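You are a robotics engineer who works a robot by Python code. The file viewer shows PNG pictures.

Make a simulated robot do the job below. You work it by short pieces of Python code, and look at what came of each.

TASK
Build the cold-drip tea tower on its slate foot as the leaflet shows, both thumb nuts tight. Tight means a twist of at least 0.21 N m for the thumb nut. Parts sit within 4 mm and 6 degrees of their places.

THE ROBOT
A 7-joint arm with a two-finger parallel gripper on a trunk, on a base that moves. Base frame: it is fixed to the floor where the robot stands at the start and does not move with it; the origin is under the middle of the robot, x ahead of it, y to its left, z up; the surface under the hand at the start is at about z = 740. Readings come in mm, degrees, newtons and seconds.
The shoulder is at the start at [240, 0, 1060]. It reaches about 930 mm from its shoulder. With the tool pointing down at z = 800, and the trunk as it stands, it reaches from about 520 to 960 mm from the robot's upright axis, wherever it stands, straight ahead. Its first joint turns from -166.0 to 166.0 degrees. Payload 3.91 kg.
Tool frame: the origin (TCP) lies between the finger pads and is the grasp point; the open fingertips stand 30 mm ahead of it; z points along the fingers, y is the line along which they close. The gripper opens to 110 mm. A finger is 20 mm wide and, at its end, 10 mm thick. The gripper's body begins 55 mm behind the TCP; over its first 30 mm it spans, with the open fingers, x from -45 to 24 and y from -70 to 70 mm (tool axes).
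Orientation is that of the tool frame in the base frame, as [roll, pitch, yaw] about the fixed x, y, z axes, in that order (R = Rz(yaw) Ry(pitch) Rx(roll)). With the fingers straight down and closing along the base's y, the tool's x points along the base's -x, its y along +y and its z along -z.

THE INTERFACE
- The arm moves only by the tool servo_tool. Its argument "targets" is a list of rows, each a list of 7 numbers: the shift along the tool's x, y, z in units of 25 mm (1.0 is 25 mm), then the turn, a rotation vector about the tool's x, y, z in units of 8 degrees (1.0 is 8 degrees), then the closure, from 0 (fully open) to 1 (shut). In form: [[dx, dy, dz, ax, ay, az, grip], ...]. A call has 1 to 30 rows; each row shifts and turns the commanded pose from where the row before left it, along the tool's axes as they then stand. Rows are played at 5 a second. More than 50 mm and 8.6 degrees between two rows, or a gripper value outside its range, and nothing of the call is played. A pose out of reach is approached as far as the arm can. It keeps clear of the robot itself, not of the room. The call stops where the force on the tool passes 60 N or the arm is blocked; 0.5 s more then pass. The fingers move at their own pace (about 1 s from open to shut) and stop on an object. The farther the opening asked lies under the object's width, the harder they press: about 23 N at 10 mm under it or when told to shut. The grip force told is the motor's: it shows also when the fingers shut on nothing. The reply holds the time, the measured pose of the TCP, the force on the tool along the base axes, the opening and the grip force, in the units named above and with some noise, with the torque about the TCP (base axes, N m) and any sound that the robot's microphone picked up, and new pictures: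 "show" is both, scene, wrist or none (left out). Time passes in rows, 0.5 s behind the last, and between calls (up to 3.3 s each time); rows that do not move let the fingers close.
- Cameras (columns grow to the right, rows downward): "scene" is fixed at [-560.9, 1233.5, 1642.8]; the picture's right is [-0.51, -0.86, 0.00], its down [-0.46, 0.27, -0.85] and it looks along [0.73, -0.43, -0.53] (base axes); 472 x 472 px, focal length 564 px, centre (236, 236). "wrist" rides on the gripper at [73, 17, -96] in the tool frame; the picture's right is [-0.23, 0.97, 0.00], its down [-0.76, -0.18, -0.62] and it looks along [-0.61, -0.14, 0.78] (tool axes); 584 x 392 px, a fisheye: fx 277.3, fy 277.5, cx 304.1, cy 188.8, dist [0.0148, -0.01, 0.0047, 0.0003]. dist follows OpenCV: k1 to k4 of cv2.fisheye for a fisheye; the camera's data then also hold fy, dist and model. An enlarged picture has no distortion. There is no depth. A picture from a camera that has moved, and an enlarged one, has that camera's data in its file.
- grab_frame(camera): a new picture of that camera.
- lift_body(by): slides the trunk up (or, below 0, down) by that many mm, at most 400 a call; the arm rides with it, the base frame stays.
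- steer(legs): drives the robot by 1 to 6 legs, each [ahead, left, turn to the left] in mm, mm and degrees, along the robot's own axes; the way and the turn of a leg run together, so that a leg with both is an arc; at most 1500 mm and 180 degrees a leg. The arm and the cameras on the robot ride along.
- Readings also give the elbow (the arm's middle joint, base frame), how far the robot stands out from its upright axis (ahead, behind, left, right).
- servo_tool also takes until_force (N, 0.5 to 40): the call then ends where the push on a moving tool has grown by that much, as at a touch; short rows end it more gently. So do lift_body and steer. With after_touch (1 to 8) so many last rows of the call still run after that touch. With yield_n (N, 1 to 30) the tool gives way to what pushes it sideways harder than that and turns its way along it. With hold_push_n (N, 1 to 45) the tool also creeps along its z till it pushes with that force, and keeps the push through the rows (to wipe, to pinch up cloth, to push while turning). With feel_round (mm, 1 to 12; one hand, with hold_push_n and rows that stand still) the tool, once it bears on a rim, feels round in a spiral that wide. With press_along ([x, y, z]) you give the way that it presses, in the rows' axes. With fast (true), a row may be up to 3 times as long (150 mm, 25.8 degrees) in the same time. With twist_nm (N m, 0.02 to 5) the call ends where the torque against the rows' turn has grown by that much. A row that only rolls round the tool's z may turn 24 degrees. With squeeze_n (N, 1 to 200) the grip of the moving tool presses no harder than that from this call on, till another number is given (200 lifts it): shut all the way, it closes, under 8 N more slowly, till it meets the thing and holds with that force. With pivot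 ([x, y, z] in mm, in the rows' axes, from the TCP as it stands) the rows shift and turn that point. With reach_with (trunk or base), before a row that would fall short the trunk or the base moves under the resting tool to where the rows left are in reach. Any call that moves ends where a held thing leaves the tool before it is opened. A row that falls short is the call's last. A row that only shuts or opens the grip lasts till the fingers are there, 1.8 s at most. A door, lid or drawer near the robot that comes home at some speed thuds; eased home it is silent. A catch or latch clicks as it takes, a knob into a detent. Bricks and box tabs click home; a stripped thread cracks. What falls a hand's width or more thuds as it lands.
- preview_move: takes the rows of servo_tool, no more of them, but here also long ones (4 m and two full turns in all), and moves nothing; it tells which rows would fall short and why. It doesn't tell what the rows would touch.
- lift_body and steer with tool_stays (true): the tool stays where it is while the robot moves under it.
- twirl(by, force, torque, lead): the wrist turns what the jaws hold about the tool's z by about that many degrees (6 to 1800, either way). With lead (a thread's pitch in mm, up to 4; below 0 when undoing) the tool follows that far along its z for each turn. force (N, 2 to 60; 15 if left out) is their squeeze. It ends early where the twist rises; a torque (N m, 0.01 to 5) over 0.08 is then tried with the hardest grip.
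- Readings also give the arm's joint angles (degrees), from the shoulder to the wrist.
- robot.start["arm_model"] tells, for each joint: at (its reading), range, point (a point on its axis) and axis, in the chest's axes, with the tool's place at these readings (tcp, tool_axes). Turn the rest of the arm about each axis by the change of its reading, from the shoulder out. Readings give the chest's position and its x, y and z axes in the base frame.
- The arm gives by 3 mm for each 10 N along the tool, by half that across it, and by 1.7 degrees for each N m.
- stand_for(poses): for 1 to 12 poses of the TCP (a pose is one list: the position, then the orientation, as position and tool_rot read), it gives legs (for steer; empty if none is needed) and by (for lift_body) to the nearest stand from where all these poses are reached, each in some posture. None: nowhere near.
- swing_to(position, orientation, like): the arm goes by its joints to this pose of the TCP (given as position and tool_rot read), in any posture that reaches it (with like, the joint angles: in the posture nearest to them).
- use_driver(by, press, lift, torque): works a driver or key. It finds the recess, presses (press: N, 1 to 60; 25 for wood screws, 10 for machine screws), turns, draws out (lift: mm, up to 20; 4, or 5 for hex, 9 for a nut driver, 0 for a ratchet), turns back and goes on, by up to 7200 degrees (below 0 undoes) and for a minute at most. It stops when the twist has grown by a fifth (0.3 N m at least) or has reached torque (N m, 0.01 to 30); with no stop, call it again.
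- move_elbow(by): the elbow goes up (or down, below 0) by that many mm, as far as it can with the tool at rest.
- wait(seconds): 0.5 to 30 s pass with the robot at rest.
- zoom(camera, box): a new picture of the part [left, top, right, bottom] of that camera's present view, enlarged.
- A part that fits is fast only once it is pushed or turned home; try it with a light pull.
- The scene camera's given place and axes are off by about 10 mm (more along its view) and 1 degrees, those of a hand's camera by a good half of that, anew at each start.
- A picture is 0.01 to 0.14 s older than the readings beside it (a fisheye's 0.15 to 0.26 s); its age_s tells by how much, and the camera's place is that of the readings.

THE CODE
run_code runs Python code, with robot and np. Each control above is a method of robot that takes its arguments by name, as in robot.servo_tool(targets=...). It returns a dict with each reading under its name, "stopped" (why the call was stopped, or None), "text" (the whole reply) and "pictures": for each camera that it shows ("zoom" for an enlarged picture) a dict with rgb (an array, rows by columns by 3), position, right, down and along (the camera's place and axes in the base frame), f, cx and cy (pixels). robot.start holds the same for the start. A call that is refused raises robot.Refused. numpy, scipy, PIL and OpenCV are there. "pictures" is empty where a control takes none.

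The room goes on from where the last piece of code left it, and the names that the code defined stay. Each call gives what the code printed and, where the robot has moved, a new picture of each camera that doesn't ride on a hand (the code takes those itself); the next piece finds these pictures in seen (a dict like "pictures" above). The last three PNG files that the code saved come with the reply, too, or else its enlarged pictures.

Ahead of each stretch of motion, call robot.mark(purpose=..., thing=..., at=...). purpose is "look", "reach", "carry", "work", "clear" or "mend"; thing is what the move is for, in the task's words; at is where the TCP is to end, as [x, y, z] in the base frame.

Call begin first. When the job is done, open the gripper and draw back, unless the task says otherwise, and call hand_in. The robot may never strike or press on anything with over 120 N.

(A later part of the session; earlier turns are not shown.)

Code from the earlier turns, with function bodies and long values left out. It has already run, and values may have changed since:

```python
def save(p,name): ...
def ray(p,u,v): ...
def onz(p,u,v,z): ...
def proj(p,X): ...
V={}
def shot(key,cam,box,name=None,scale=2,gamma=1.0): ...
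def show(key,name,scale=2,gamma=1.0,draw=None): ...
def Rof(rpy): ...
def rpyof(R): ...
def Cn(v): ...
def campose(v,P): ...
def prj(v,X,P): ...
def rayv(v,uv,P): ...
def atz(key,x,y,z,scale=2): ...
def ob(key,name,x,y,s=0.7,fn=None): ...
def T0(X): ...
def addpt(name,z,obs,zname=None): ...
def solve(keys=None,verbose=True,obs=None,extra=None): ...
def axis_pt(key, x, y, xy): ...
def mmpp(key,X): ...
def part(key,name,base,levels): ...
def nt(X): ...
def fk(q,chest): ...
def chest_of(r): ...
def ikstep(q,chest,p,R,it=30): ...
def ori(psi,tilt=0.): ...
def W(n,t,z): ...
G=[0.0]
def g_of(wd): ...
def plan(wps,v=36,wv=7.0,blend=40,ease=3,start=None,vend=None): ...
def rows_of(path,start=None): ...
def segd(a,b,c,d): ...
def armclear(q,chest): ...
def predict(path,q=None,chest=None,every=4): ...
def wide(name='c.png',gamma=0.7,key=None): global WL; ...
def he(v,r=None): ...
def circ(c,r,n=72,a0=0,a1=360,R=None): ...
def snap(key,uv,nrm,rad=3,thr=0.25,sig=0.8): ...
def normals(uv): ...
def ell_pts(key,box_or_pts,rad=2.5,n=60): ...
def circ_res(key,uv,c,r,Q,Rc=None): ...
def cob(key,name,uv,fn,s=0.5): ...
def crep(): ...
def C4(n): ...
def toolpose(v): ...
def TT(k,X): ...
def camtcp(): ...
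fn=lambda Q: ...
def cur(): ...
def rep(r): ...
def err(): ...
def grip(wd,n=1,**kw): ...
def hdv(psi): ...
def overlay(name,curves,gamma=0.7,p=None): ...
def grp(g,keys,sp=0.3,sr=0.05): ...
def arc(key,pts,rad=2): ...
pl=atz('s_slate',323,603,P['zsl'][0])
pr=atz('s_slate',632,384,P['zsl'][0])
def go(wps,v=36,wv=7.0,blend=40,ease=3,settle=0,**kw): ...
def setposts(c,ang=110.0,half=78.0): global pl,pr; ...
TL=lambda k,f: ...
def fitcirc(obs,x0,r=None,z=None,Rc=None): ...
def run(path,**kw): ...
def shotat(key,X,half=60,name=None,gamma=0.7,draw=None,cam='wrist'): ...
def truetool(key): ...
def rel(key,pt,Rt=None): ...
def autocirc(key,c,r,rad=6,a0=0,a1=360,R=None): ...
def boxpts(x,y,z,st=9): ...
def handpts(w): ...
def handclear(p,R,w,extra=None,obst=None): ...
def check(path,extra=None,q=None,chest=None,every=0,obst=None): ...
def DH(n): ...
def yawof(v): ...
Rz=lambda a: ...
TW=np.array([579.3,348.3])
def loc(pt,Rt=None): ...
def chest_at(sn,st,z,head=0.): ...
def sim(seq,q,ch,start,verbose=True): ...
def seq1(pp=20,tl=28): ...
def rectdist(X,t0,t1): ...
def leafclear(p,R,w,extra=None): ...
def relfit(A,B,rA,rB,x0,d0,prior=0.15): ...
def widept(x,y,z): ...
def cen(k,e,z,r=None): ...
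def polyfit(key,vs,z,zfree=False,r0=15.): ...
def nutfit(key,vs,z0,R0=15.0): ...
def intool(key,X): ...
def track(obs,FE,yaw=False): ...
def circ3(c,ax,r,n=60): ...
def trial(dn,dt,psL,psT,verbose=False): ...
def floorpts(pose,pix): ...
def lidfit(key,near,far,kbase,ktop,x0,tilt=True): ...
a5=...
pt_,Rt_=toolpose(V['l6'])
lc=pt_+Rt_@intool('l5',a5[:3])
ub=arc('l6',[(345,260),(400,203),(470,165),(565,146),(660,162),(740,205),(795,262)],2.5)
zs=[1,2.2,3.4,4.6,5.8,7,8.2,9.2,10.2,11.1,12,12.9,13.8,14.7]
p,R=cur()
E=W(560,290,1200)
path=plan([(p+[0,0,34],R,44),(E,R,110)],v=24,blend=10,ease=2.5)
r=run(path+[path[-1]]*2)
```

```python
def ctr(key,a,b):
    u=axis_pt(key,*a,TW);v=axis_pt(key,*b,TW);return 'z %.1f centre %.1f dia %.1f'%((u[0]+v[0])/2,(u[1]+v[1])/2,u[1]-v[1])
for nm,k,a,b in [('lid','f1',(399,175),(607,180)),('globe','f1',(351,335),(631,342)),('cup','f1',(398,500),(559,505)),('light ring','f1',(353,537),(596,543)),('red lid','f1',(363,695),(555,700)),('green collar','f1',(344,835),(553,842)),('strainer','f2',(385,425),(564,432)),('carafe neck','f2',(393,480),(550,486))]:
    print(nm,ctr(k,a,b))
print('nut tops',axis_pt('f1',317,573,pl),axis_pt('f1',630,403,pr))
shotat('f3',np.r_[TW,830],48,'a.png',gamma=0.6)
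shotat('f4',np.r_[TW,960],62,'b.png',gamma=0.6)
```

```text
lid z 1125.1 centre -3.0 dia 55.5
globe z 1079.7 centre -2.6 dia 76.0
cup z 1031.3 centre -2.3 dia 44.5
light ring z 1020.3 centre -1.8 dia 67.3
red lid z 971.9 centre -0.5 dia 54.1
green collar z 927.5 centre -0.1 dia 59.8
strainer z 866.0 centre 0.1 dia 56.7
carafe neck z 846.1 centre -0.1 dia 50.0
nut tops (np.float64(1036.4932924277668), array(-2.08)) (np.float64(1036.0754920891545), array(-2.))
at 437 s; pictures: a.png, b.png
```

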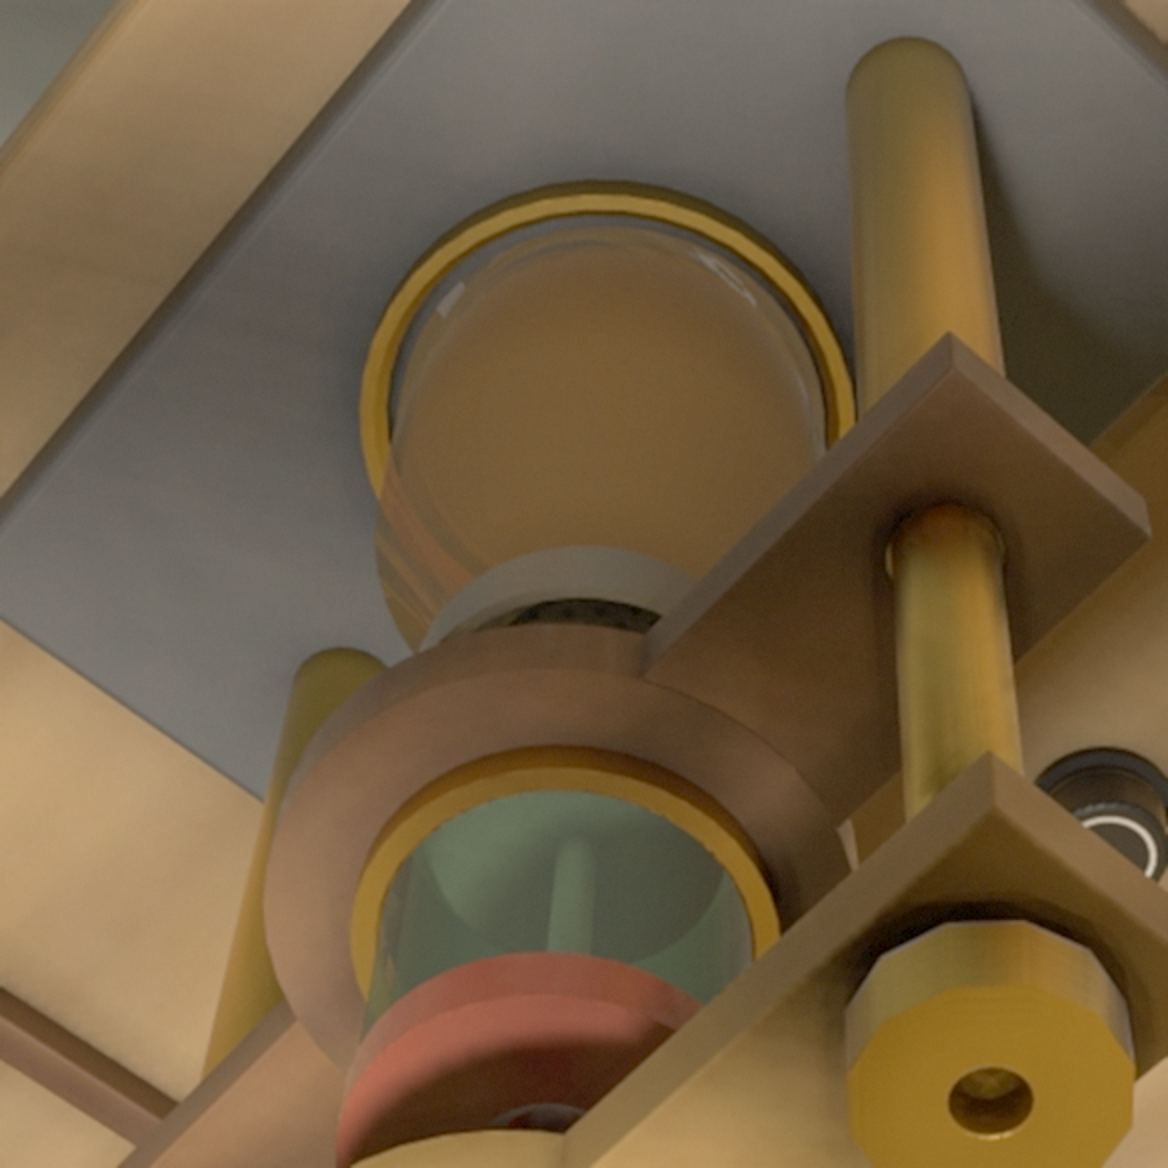

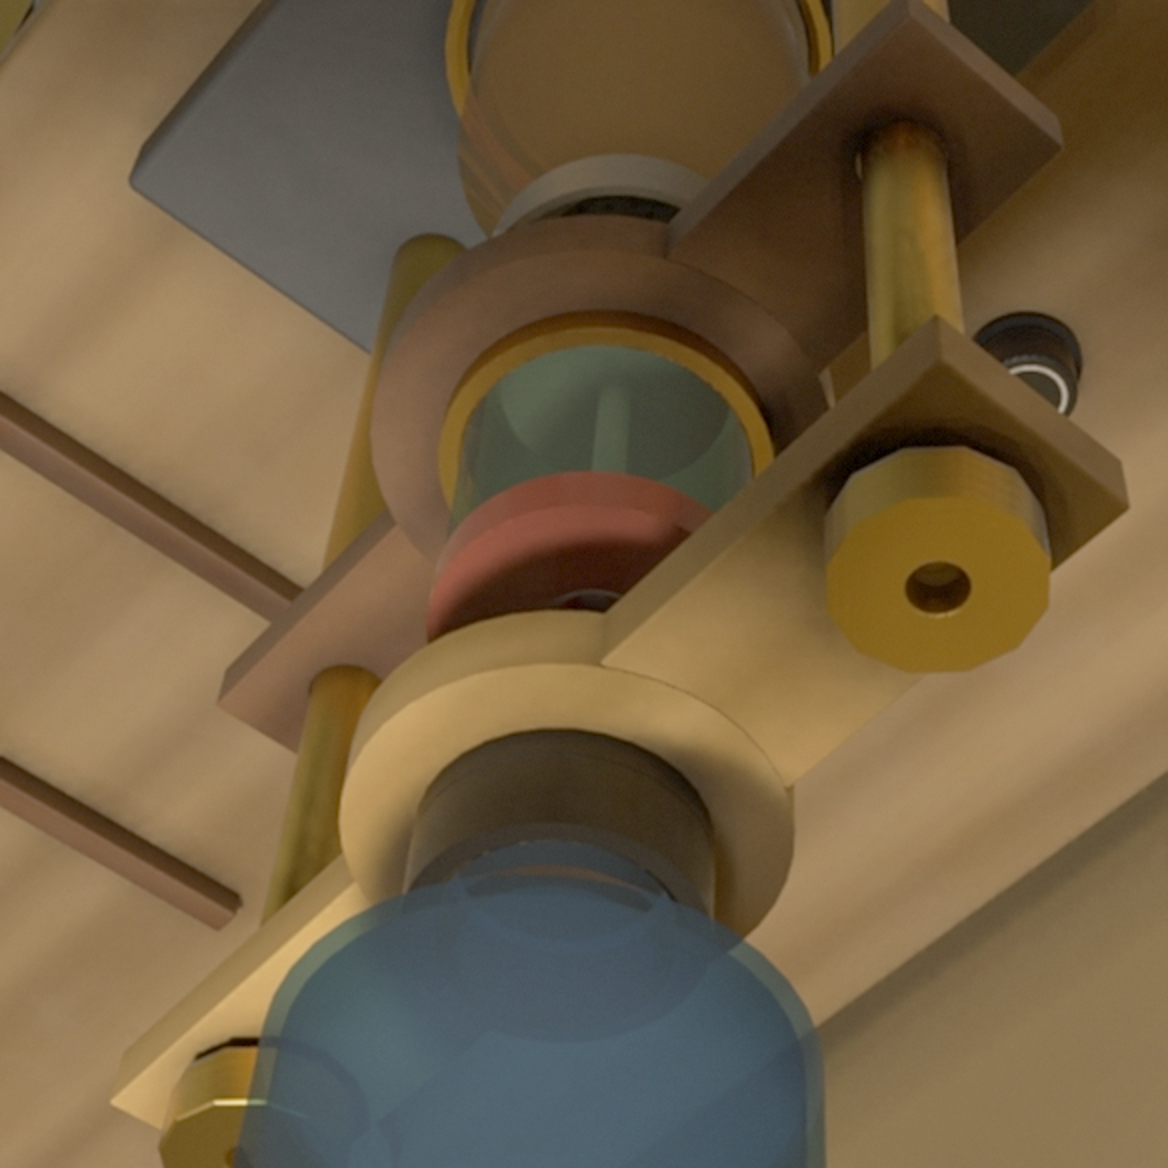

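Request:
hand_in()

```text
Handed in.
```

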